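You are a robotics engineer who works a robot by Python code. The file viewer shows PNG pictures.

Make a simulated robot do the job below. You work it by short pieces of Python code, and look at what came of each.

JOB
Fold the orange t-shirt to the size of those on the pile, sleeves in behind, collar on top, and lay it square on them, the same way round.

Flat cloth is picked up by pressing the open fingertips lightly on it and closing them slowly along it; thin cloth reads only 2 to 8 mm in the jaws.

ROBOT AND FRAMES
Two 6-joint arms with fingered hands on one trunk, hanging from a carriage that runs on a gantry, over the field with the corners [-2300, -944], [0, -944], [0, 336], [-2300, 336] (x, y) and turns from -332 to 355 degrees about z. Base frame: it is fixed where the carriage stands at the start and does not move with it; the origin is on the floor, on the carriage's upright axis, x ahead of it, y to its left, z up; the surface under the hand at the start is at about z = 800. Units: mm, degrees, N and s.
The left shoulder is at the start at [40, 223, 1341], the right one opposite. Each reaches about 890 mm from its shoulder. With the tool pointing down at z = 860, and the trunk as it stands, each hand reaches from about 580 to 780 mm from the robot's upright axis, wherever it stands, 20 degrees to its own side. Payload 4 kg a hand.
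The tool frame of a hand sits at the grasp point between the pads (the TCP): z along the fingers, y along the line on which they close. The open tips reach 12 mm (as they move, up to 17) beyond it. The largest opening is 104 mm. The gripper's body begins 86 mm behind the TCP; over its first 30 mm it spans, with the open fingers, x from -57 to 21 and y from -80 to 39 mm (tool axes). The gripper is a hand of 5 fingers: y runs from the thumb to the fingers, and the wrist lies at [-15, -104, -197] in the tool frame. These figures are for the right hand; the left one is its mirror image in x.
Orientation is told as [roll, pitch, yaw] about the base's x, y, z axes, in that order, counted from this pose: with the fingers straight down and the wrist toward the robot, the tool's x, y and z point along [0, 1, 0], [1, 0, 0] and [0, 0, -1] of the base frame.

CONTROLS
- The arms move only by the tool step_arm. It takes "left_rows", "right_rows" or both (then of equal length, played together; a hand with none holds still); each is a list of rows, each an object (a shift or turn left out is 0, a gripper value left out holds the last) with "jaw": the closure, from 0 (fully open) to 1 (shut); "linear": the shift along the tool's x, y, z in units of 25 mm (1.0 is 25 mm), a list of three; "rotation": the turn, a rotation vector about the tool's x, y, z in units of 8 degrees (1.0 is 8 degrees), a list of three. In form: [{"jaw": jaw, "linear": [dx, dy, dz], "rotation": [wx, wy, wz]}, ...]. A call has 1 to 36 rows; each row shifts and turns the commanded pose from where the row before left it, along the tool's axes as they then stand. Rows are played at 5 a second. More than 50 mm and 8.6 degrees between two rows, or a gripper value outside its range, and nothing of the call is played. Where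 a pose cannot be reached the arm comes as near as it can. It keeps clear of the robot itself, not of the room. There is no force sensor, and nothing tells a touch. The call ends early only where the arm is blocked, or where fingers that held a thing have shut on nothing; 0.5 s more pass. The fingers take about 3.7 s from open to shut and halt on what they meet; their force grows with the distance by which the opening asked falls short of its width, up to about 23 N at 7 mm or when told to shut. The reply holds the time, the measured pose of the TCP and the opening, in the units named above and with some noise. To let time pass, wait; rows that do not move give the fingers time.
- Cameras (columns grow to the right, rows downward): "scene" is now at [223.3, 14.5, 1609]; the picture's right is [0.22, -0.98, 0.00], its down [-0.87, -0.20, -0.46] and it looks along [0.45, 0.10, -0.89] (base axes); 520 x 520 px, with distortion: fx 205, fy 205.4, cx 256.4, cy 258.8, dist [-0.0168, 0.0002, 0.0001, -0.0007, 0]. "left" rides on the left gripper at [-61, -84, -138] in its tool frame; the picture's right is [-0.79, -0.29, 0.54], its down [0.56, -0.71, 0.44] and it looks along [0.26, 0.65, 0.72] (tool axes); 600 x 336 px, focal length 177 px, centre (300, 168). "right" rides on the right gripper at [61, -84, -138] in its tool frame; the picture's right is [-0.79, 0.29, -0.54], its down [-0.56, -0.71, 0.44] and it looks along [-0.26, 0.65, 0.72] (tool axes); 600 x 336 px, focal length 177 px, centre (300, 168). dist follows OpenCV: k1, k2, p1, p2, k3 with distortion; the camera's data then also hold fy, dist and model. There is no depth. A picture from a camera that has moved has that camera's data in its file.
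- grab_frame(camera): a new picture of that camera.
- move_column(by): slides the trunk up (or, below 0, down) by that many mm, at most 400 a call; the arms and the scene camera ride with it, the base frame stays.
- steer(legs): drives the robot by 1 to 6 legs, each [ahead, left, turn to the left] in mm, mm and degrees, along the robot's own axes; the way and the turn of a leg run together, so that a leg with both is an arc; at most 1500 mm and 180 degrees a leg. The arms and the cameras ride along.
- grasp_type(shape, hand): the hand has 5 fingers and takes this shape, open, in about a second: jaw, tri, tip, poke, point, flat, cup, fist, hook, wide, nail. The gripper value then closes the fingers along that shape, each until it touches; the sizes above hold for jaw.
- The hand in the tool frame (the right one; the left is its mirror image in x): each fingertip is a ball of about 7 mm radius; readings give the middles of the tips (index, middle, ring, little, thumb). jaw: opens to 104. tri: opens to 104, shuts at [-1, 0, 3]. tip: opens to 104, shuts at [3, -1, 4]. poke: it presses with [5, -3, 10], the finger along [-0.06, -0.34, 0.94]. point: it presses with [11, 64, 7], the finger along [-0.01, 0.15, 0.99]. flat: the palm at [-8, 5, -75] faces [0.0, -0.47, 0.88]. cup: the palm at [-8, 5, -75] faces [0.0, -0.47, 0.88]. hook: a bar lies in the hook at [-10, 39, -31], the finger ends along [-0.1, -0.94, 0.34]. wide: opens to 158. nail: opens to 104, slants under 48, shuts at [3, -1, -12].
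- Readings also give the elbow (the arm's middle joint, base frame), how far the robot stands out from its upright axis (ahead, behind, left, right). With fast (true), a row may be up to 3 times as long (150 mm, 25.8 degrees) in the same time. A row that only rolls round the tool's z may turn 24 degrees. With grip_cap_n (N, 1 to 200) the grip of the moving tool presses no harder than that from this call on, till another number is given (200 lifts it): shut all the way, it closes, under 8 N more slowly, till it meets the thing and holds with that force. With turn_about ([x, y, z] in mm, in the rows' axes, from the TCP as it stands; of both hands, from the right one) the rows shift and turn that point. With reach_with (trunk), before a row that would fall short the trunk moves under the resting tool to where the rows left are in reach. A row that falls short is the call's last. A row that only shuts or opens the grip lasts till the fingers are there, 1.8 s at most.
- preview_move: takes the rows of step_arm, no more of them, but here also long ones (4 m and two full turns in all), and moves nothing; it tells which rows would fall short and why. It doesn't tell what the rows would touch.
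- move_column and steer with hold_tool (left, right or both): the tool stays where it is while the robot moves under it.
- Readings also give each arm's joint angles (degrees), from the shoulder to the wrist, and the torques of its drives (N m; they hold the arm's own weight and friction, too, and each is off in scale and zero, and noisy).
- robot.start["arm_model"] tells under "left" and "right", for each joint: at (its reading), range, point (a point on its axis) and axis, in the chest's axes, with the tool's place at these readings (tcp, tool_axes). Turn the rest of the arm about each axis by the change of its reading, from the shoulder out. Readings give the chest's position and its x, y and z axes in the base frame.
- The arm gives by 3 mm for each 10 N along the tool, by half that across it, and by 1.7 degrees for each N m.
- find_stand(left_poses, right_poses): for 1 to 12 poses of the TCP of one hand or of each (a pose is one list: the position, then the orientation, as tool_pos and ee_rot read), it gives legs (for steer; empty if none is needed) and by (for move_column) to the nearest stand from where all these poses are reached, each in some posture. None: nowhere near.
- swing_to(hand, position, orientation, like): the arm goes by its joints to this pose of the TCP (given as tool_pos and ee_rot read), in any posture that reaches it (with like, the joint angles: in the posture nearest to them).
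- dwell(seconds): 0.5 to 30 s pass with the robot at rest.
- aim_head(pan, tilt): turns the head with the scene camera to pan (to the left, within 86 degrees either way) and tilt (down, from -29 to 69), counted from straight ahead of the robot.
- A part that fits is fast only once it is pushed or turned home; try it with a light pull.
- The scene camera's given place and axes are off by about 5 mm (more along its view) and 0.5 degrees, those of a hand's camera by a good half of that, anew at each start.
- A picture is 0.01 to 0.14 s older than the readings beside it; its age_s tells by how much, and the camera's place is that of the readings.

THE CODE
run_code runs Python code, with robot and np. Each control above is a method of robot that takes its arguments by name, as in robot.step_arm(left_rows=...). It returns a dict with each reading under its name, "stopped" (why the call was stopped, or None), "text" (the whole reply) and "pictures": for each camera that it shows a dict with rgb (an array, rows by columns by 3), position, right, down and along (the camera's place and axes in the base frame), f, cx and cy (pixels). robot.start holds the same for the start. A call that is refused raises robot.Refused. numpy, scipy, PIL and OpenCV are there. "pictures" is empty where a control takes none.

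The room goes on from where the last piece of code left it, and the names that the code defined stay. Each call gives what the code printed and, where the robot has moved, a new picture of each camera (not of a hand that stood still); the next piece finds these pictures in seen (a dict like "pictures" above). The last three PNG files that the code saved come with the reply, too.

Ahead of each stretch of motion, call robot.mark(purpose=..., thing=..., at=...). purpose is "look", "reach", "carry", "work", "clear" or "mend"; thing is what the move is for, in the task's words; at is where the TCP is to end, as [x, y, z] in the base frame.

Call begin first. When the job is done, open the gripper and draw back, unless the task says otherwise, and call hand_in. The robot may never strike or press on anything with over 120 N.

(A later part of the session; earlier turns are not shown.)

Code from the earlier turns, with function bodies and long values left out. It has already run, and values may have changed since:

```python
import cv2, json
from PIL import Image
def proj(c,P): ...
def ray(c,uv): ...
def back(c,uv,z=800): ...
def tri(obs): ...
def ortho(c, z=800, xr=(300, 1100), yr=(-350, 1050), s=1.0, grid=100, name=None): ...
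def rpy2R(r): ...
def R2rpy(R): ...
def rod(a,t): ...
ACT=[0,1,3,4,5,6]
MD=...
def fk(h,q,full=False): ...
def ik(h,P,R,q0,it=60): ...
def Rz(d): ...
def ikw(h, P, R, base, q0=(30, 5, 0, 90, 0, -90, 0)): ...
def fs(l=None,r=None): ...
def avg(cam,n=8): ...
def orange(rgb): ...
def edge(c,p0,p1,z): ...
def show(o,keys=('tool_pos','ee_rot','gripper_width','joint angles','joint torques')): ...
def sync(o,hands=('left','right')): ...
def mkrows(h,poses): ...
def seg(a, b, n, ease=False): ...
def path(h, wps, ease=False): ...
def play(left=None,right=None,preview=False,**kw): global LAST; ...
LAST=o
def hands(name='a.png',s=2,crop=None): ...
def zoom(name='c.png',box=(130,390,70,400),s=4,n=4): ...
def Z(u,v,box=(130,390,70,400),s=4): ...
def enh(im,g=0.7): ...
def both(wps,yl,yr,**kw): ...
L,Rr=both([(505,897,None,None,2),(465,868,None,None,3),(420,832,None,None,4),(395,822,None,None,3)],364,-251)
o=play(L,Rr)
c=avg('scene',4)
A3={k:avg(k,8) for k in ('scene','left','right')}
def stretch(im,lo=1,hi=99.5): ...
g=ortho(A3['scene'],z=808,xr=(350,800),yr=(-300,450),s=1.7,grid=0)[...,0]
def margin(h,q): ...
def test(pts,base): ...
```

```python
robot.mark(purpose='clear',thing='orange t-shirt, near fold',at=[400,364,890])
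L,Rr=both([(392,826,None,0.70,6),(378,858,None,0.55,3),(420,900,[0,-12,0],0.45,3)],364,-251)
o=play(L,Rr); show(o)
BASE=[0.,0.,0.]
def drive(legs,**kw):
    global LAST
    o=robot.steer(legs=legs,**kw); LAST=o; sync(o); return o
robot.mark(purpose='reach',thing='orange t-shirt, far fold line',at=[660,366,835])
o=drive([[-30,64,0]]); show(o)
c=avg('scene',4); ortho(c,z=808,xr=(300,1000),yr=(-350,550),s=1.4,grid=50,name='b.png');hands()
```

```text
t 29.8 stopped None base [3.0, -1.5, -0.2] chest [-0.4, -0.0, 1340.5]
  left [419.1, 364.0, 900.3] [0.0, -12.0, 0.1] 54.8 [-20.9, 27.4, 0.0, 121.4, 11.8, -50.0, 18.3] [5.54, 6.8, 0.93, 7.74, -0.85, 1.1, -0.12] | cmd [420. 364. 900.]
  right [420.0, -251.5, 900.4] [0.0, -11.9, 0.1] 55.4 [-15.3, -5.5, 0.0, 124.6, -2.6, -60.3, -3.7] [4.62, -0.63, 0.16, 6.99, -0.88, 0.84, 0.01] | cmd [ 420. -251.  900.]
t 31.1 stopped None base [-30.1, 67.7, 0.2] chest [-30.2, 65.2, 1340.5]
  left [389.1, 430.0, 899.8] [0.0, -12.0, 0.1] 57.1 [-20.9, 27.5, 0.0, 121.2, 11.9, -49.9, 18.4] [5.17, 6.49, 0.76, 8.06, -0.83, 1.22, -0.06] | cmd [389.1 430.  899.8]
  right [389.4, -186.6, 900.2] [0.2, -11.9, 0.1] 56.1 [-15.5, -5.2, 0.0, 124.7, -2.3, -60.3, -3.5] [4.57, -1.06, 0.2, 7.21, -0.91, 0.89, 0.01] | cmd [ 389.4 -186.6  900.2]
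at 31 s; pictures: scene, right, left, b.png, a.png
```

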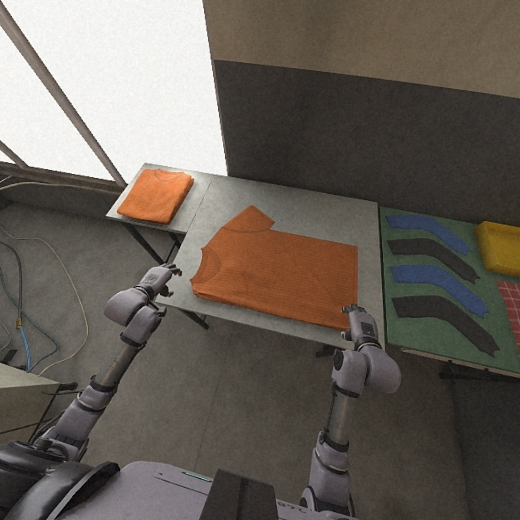

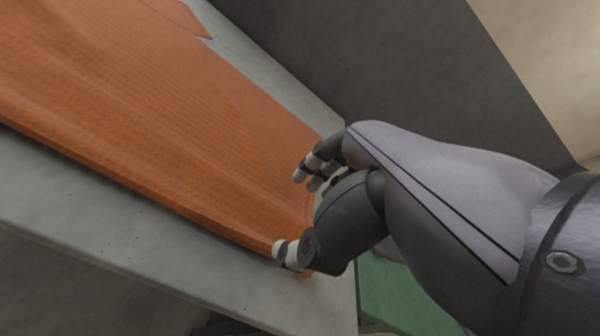

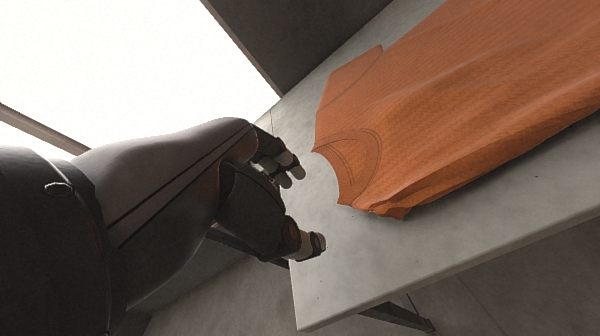

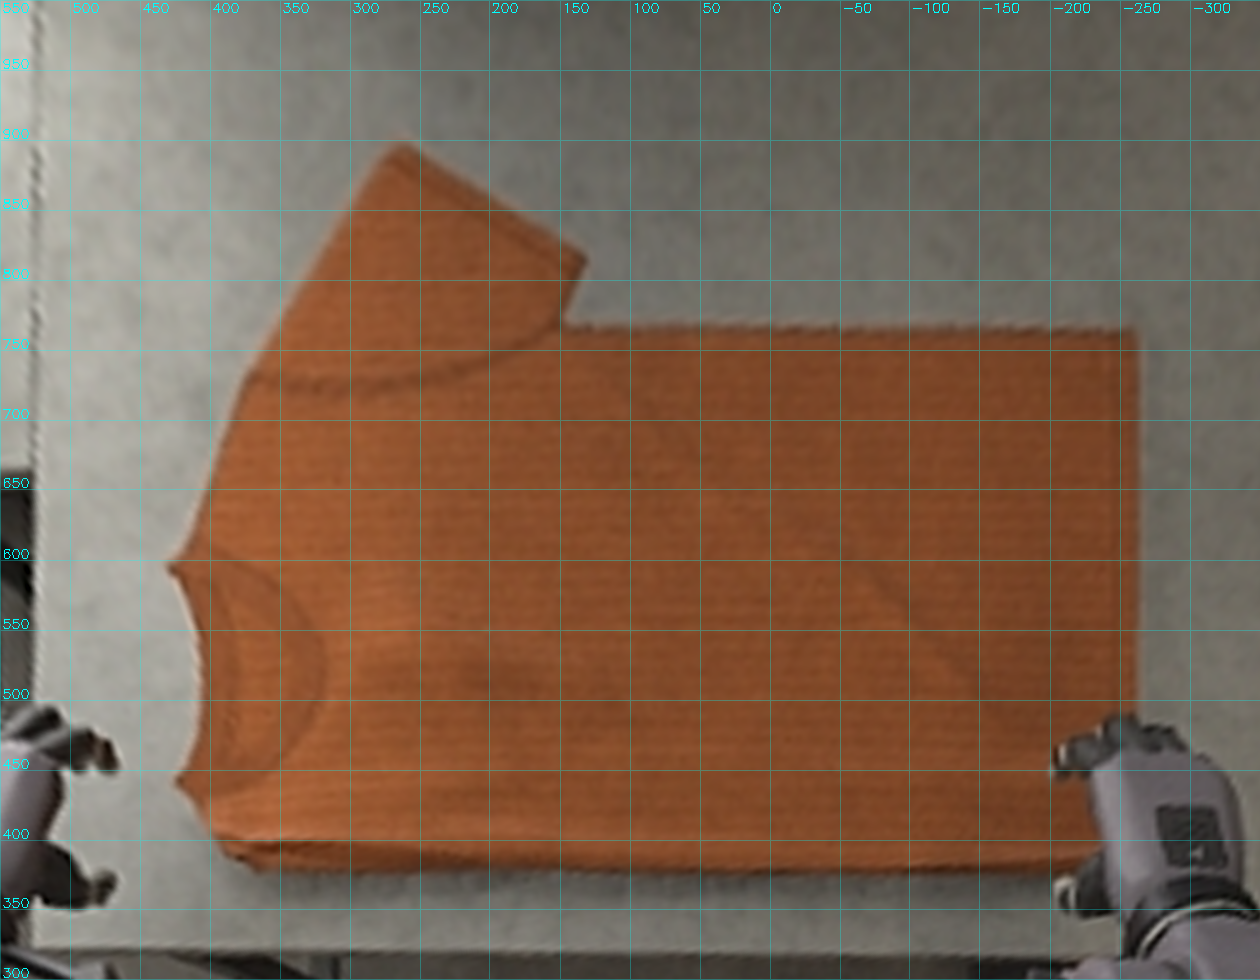

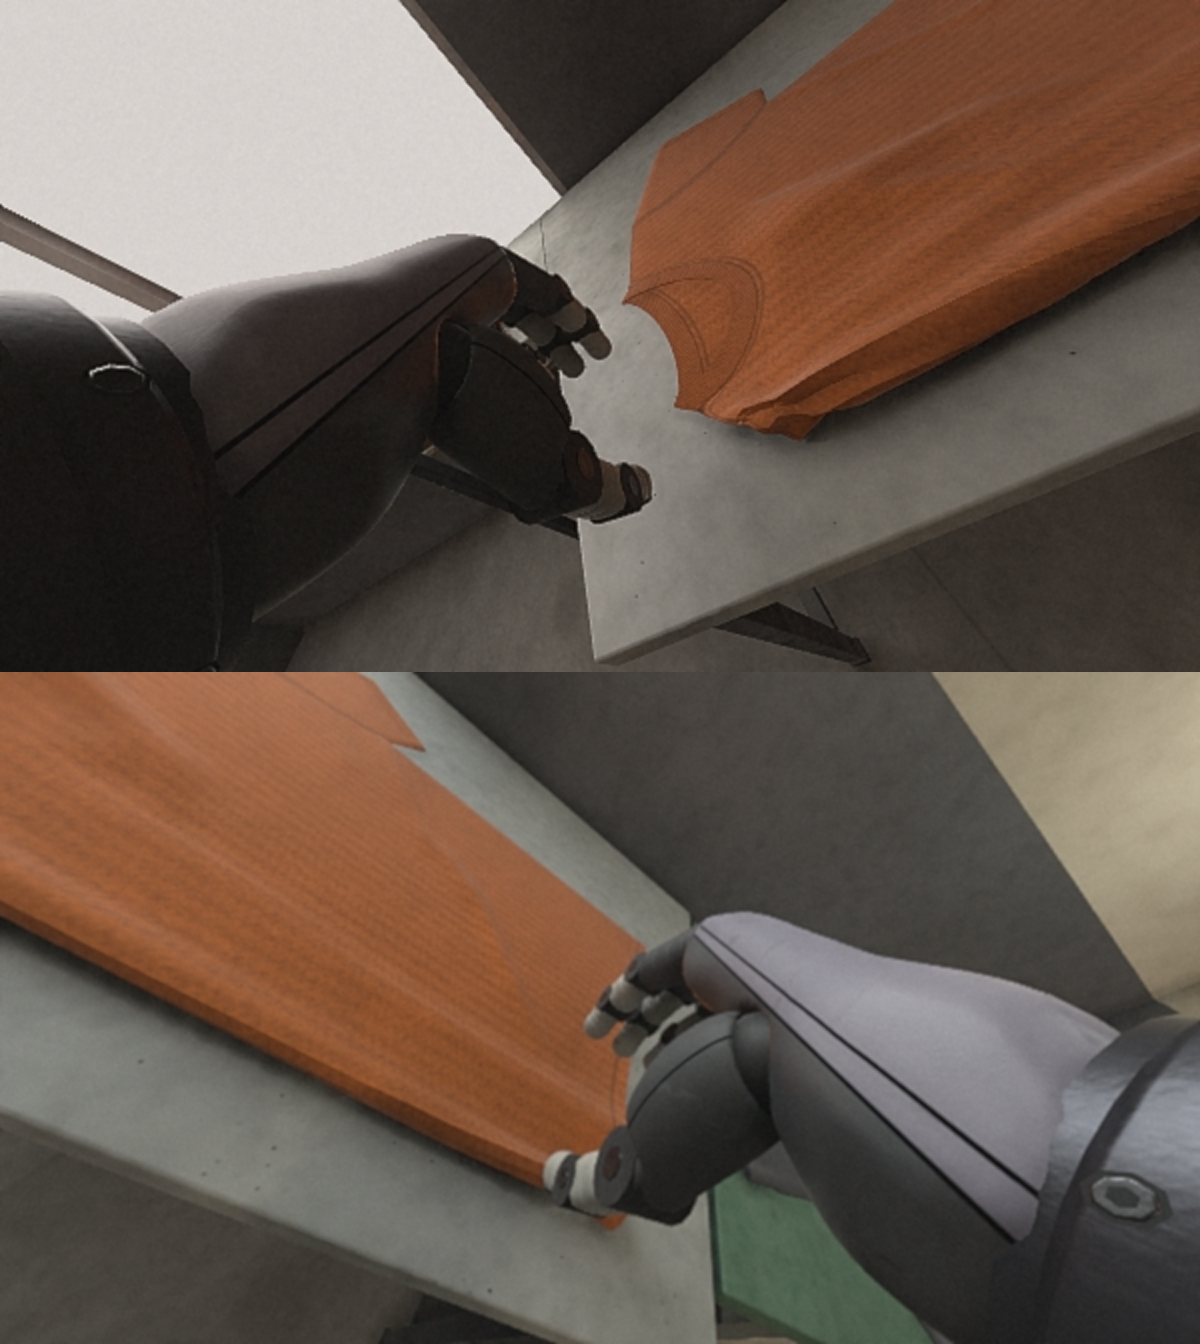

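```python
robot.mark(purpose='reach',thing='orange t-shirt, far fold line at shoulder and hem',at=[656,366,812])
L,Rr=both([(625,868,[0,0,0],0.5,7),(656,830,None,None,3),(656,811.5,None,None,4)],366,-236)
print(play(L,Rr,preview=True)[:300])
o=play(L,Rr); show(o); print(o['left_fingertips'],o['right_fingertips'])
```

```text
every row is in reach
left fingertips at the last pose, as now bent (base frame): [[692.0, 357.0, 808.0], [692.0, 376.0, 808.0], [692.0, 395.0, 812.0], [692.0, 417.0, 824.0], [620.0, 365.0, 809.0]]
right fingertips at the last pose, as now bent (base frame): [[691.0, -228.0, 808.0], [692.0, -247.0, 
t 34.3 stopped None base [-30.3, 68.0, 0.2] chest [-30.1, 65.2, 1340.6]
  left [656.4, 365.8, 813.0] [-0.1, -0.2, 0.2] 53.1 [40.6, 2.8, 0.0, 38.5, 4.1, -42.1, -3.0] [18.13, 0.53, 0.52, 7.61, -0.7, 0.64, -0.09] | cmd [656.  366.  811.5]
  right [656.6, -236.3, 813.2] [0.0, 0.0, 0.0] 51.8 [40.9, 2.9, 0.0, 38.2, 4.4, -42.2, -3.5] [16.6, 1.52, 0.14, 6.15, -0.88, 0.35, 0.06] | cmd [ 656.  -236.   811.5]
[[-8.6, 33.0, 3.6], [9.6, 33.6, 3.8], [28.8, 33.6, 1.2], [49.7, 34.4, -12.2], [0.2, -34.4, 3.4]] [[7.6, 33.6, 4.2], [-10.1, 32.9, 4.1], [-29.0, 33.9, 0.5], [-50.6, 33.8, -11.5], [-0.3, -35.1, 3.0]]
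at 34 s; pictures: scene, right, left
```

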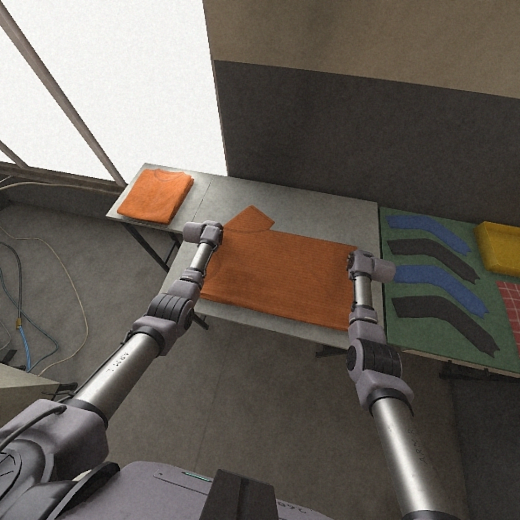

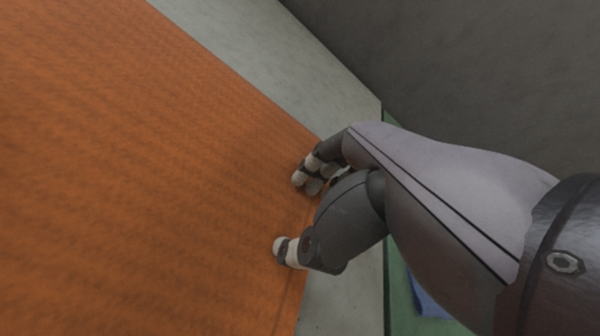

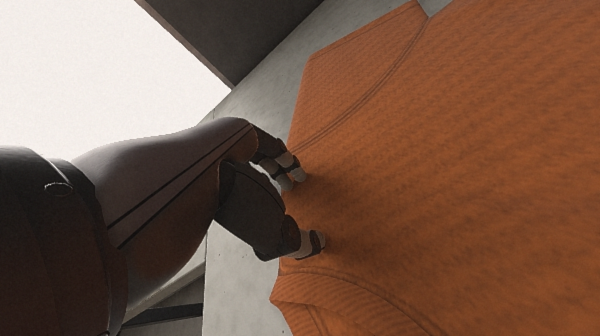

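```python
L,Rr=both([(627,811.5,None,1.0,13),(625,811.5,None,1.0,2)],366,-236)
o=play(L,Rr); show(o)
if min(o['left_gripper_width'],o['right_gripper_width'])>3:
    robot.mark(purpose='work',thing='orange t-shirt, lift the far fold line',at=[375,370,1048])
    L=path('left',[([600,368,840],None,None,2),([420,370,1010],None,None,9),([375,370,1048],None,None,3)])
    Rr=path('right',[([600,-238,840],None,None,2),([420,-241,1010],None,None,9),([375,-241,1048],None,None,3)])
    t=play(L,Rr,preview=True); print(t[:300])
    if t.startswith('every'):
        o=play(L,Rr); show(o)
hands(); zoom(box=(130,390,90,420));
```

```text
t 37.8 stopped None base [-30.3, 68.0, 0.2] chest [-29.7, 65.3, 1340.5]
  left [626.5, 365.6, 813.0] [-0.1, -0.2, 0.2] 6.9 [31.9, 3.1, 0.0, 53.6, 4.0, -48.4, -2.2] [15.68, 0.76, 0.61, 7.19, -0.61, 0.46, -0.11] | cmd [625.  366.  811.5]
  right [627.0, -236.4, 813.5] [0.0, 0.0, 0.0] 5.9 [32.3, 3.3, 0.0, 53.3, 4.3, -48.7, -2.6] [14.89, 2.01, 0.19, 5.86, -0.88, 0.19, -0.01] | cmd [ 625.  -236.   811.5]
every row is in reach
left fingertips at the last pose, as now bent (base frame): [[387.0, 362.0, 1044.0], [386.0, 379.0, 1044.0], [382.0, 395.0, 1047.0], [383.0, 414.0, 1060.0], [373.0, 368.0, 1048.0]]
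right fingertips at the last pose, as now bent (base frame): [[386.0, -235.0, 1044.0], [385.0, -2
t 41.2 stopped None base [-30.2, 68.0, 0.2] chest [-30.2, 65.2, 1340.5]
  left [375.1, 369.2, 1048.2] [-0.1, -0.2, 0.2] 5.9 [2.2, 17.1, 0.0, 142.0, 14.4, -105.4, 14.1] [9.08, 4.12, 0.94, 5.76, -0.66, 0.93, -0.1] | cmd [ 375.  370. 1048.]
  right [375.2, -240.1, 1048.2] [0.0, 0.1, 0.0] 5.9 [2.2, 18.0, 0.0, 142.0, 15.3, -105.3, 14.6] [7.9, 5.31, 0.24, 4.71, -0.88, 0.59, 0.02] | cmd [ 375. -241. 1048.]
at 42 s; pictures: scene, right, left, a.png, c.png
```

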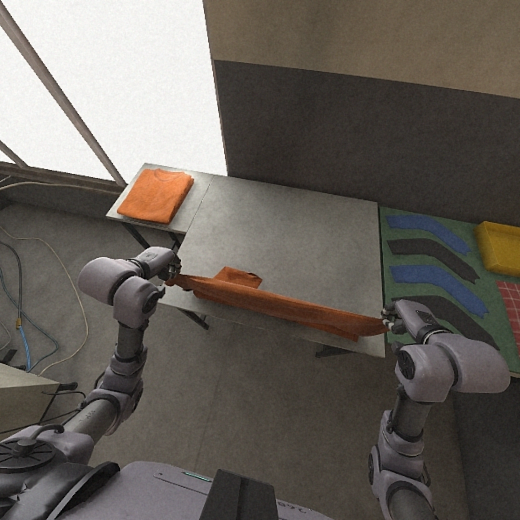

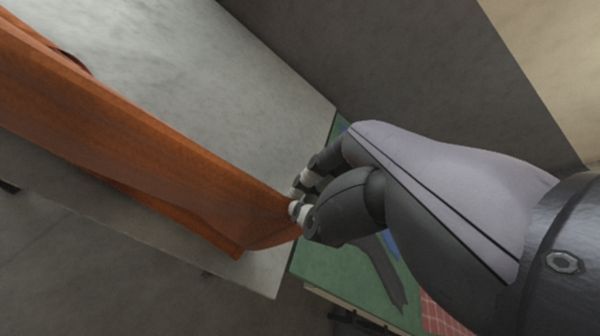

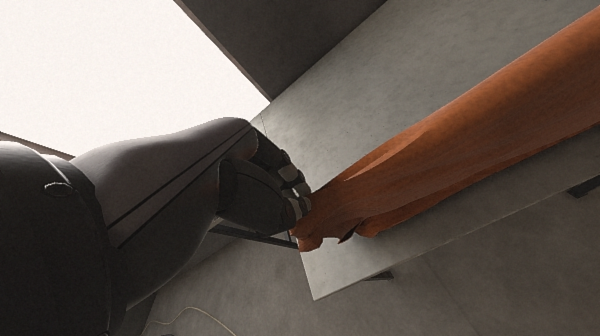

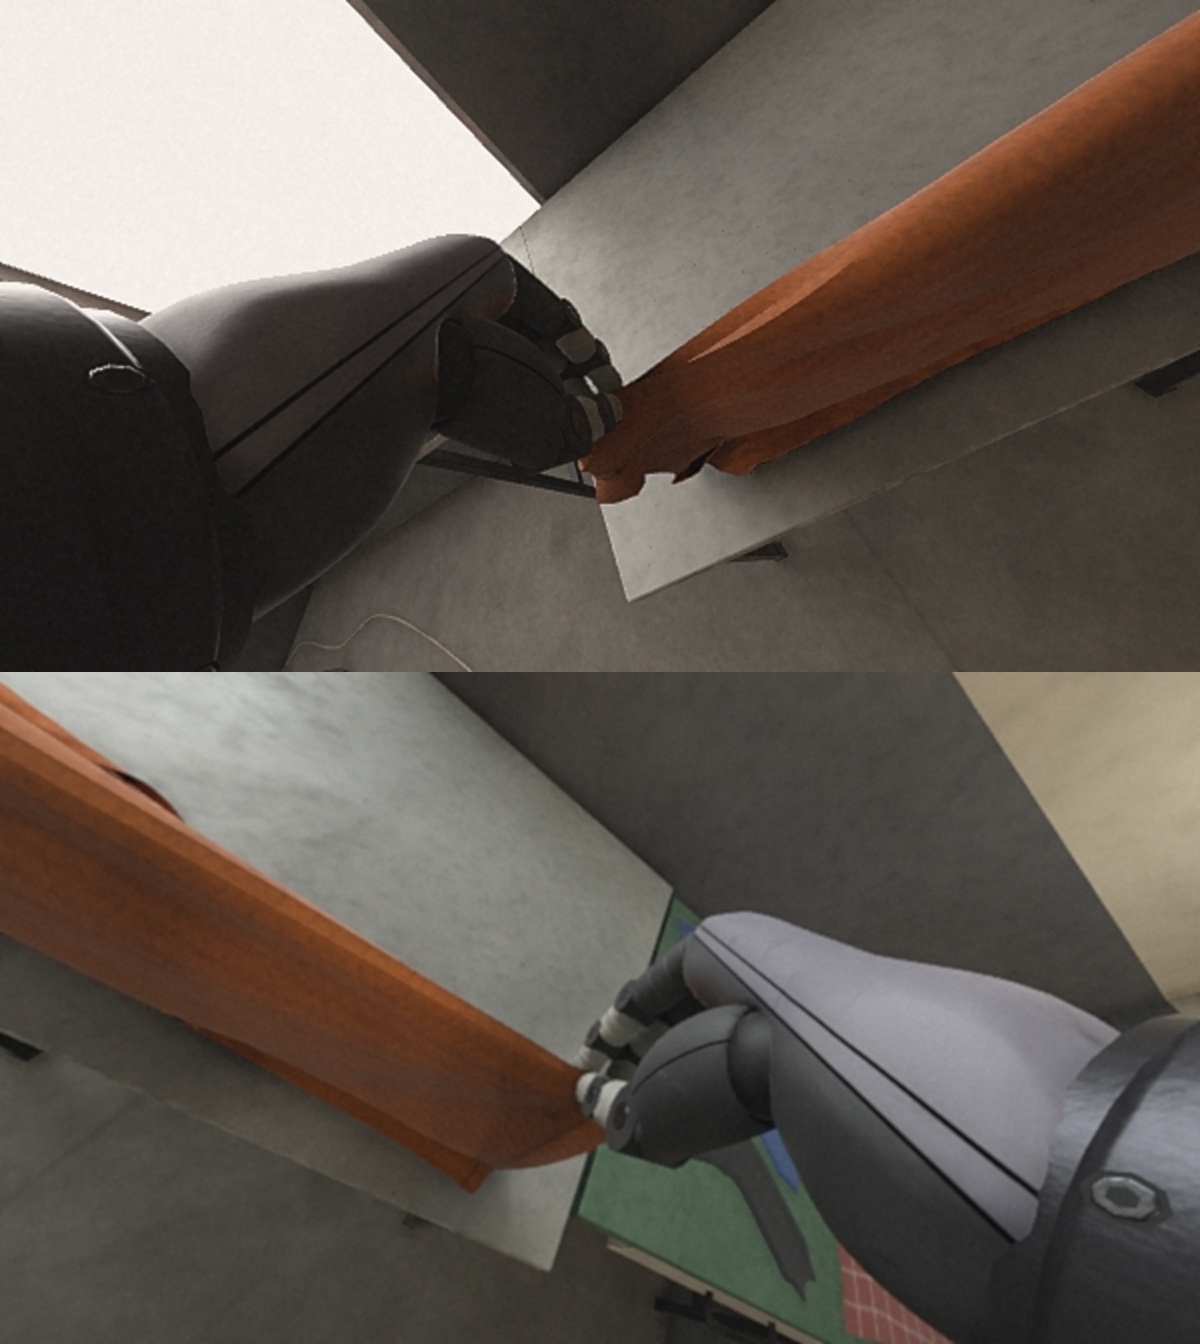

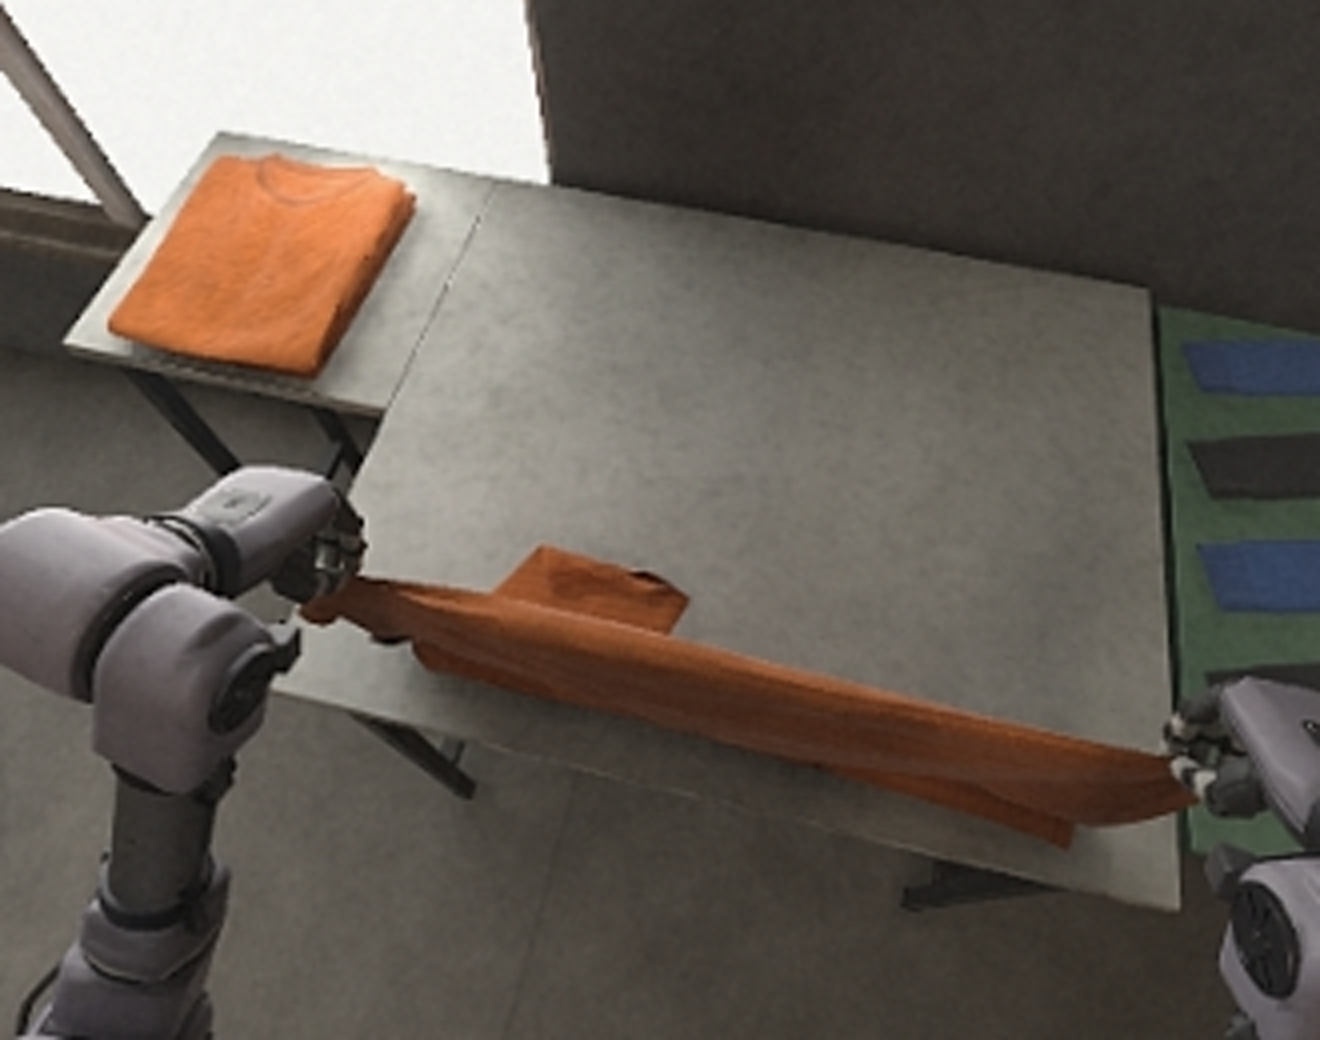

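```python
A4={k:avg(k,10) for k in ('scene','left','right')}
Image.fromarray(stretch(cv2.resize(A4['scene']['rgb'][250:330,160:290],None,fx=10,fy=10,interpolation=cv2.INTER_CUBIC))).save('a.png')
ortho(A4['scene'],z=808,xr=(280,700),yr=(-350,550),s=1.5,grid=50,name='b.png')
Image.fromarray(stretch(cv2.resize(A4['right']['rgb'][0:100,0:130],None,fx=8,fy=8,interpolation=cv2.INTER_CUBIC))).save('c.png')
```

```text
at 43 s; pictures: a.png, b.png, c.png
```

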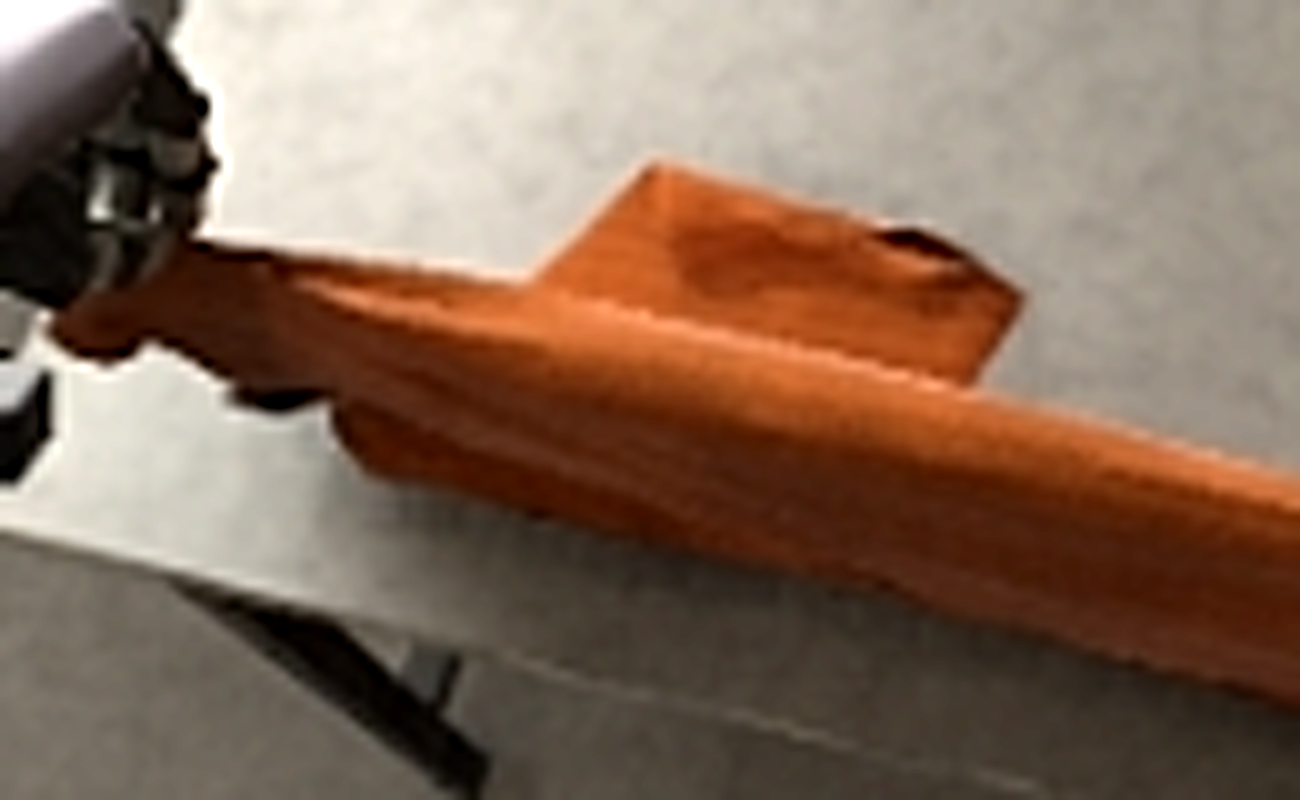

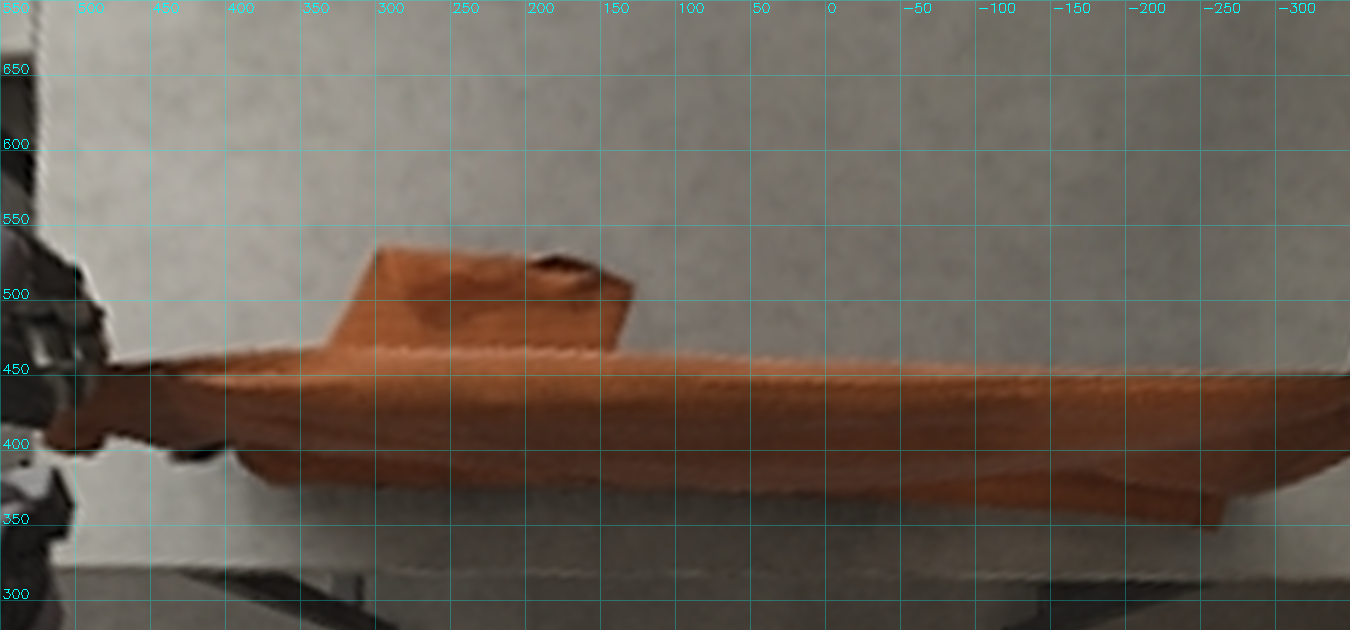

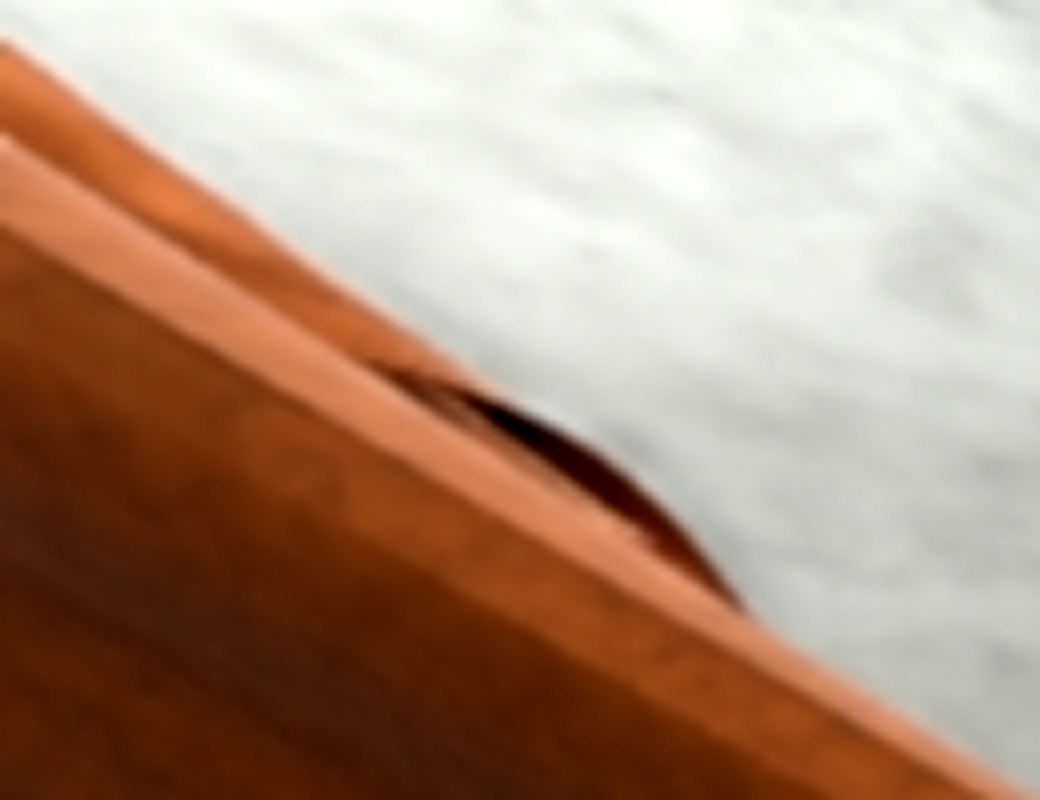

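```python
robot.mark(purpose='work',thing='orange t-shirt, lay the far side and sleeve under',at=[627,370,824])
L,Rr=both([(384,1031,None,None,2),(452,1013,[0,2,0],None,5),(506,928,[0,18,0],None,6)],370,-241)
t=play(L,Rr,preview=True); print(t[:300])
if t.startswith('every'):
    o=play(L,Rr); show(o)
hands(); zoom(box=(130,390,90,420));
```

```text
every row is in reach
left fingertips at the last pose, as now bent (base frame): [[517.0, 362.0, 920.0], [516.0, 379.0, 921.0], [511.0, 395.0, 926.0], [516.0, 413.0, 938.0], [504.0, 368.0, 929.0]]
right fingertips at the last pose, as now bent (base frame): [[516.0, -235.0, 921.0], [515.0, -251.0, 
t 45.7 stopped None base [-30.2, 68.0, 0.2] chest [-30.4, 65.2, 1340.5]
  left [505.9, 369.1, 928.2] [-0.2, 18.0, 0.0] 5.9 [23.9, 5.3, 0.0, 92.1, 5.5, -97.0, 0.3] [15.3, 1.54, 0.95, 7.33, -0.87, 0.71, -0.1] | cmd [506. 370. 928.]
  right [506.5, -241.0, 928.2] [-0.1, 17.9, 0.2] 5.9 [24.0, 5.6, 0.0, 92.0, 5.7, -96.8, -0.1] [14.17, 2.81, 0.2, 6.73, -0.89, 0.26, 0.04] | cmd [ 506. -241.  928.]
at 47 s; pictures: scene, right, left, a.png, c.png
```

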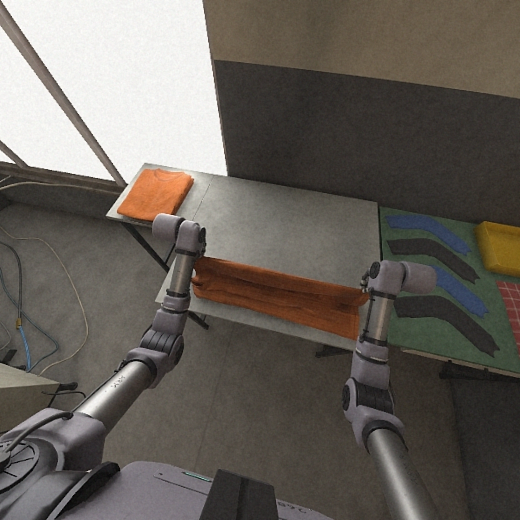

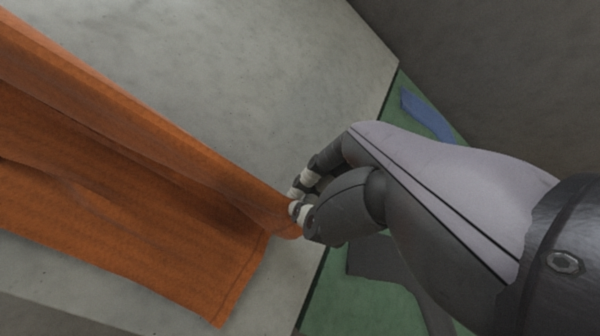

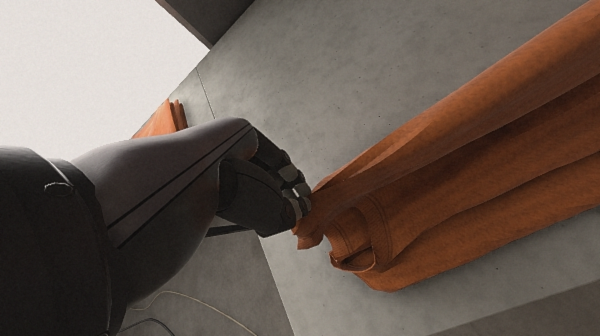

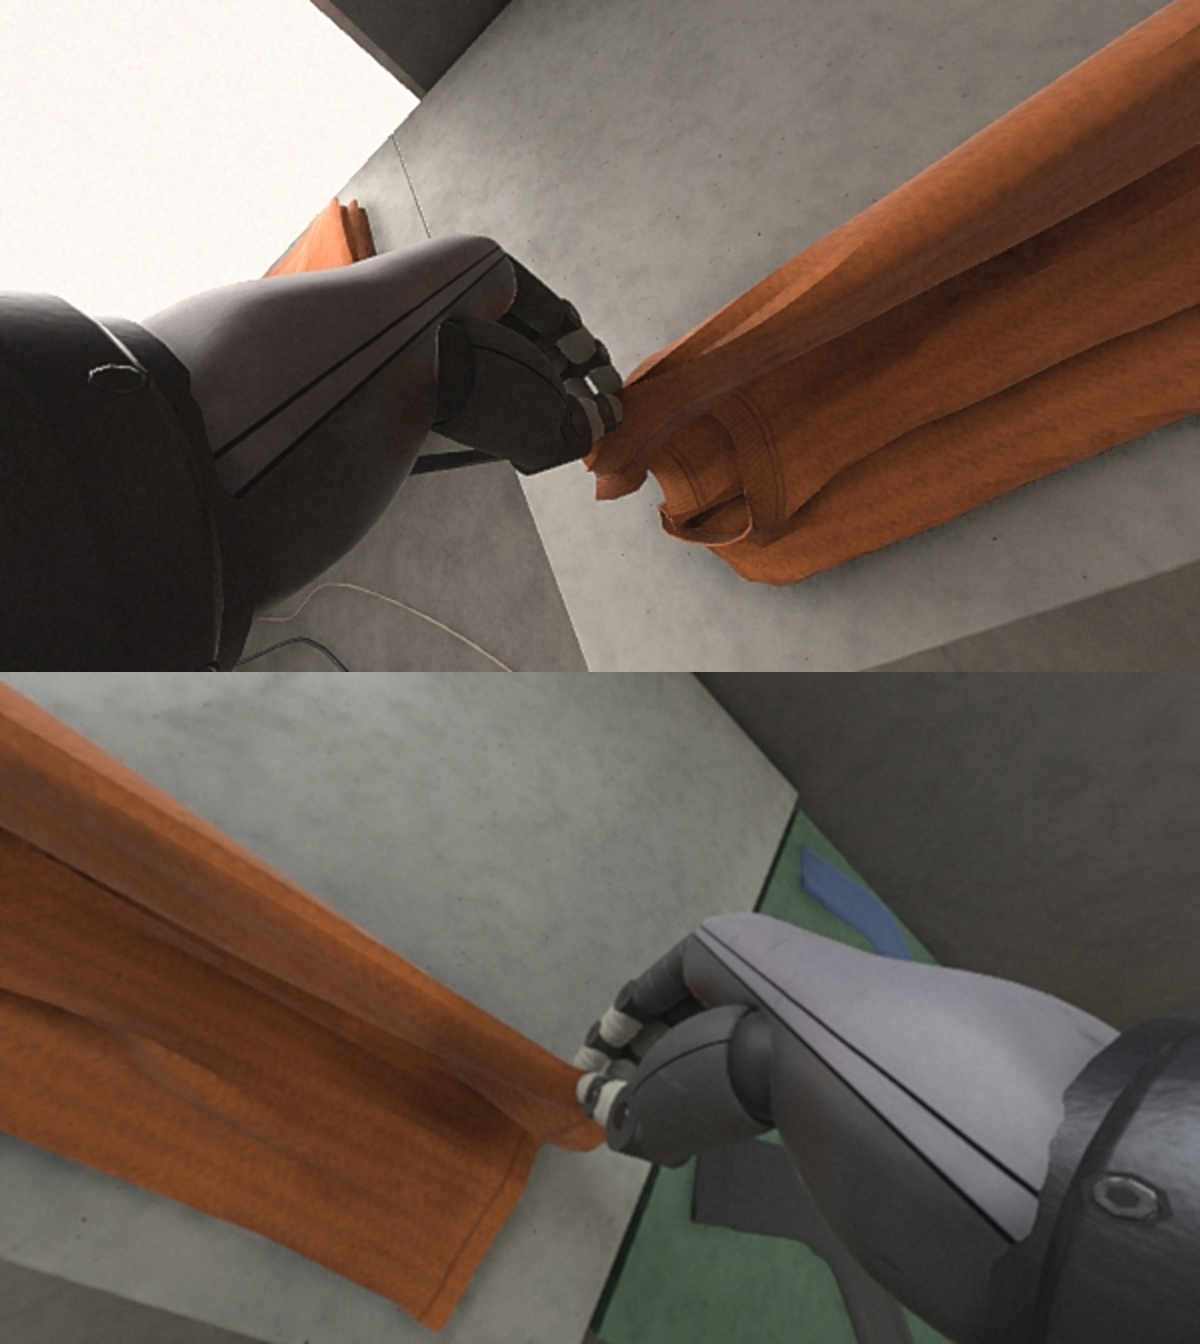

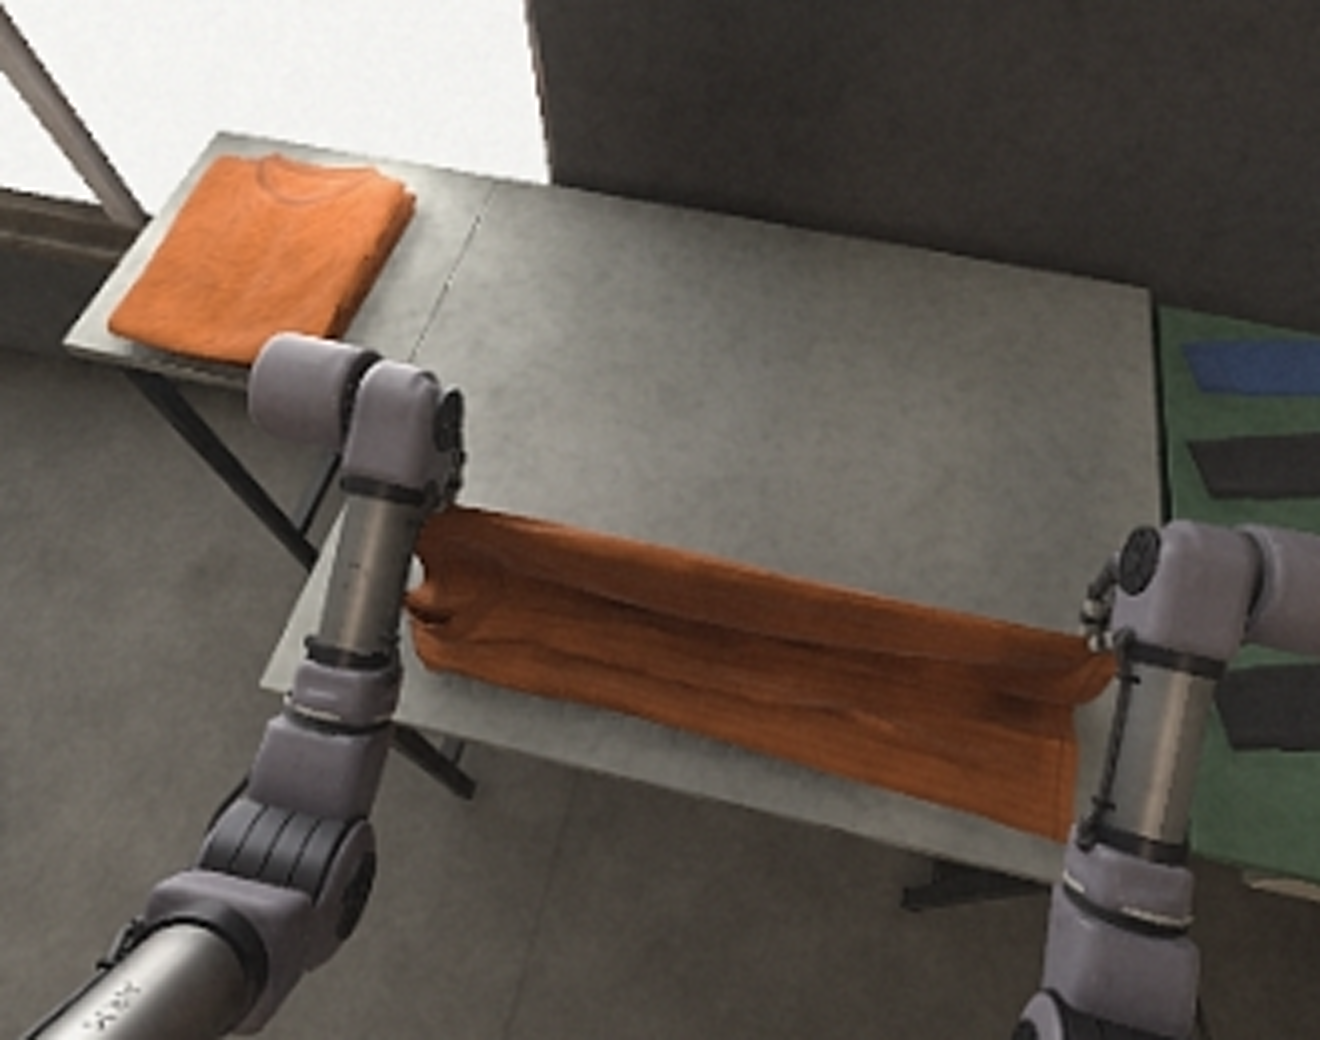

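```python
L,Rr=both([(520,905,None,None,2),(572,889,None,None,4),(622,828,[0,12,0],None,6)],370,-241)
t=play(L,Rr,preview=True); print(t[:100])
if t.startswith('every'):
    o=play(L,Rr); show(o)
hands(); c=avg('scene',6); ortho(c,z=812,xr=(300,750),yr=(-350,550),s=1.5,grid=50,name='b.png');
```

```text
every row is in reach
left fingertips at the last pose, as now bent (base frame): [[633.0, 362.0, 82
t 49.5 stopped None base [-30.2, 68.0, 0.2] chest [-29.9, 65.2, 1340.5]
  left [622.5, 369.3, 828.7] [-0.1, 12.1, -0.1] 5.9 [41.4, 3.3, 0.0, 43.4, 3.7, -60.0, -2.8] [19.65, 0.54, 0.87, 7.77, -0.82, 0.73, -0.1] | cmd [622. 370. 828.]
  right [622.7, -240.9, 829.0] [-0.2, 12.1, 0.1] 5.9 [41.4, 3.4, 0.0, 43.3, 3.6, -59.9, -3.0] [17.68, 1.44, 0.18, 6.83, -1.07, 0.47, 0.04] | cmd [ 622. -241.  828.]
at 50 s; pictures: scene, right, left, a.png, b.png
```

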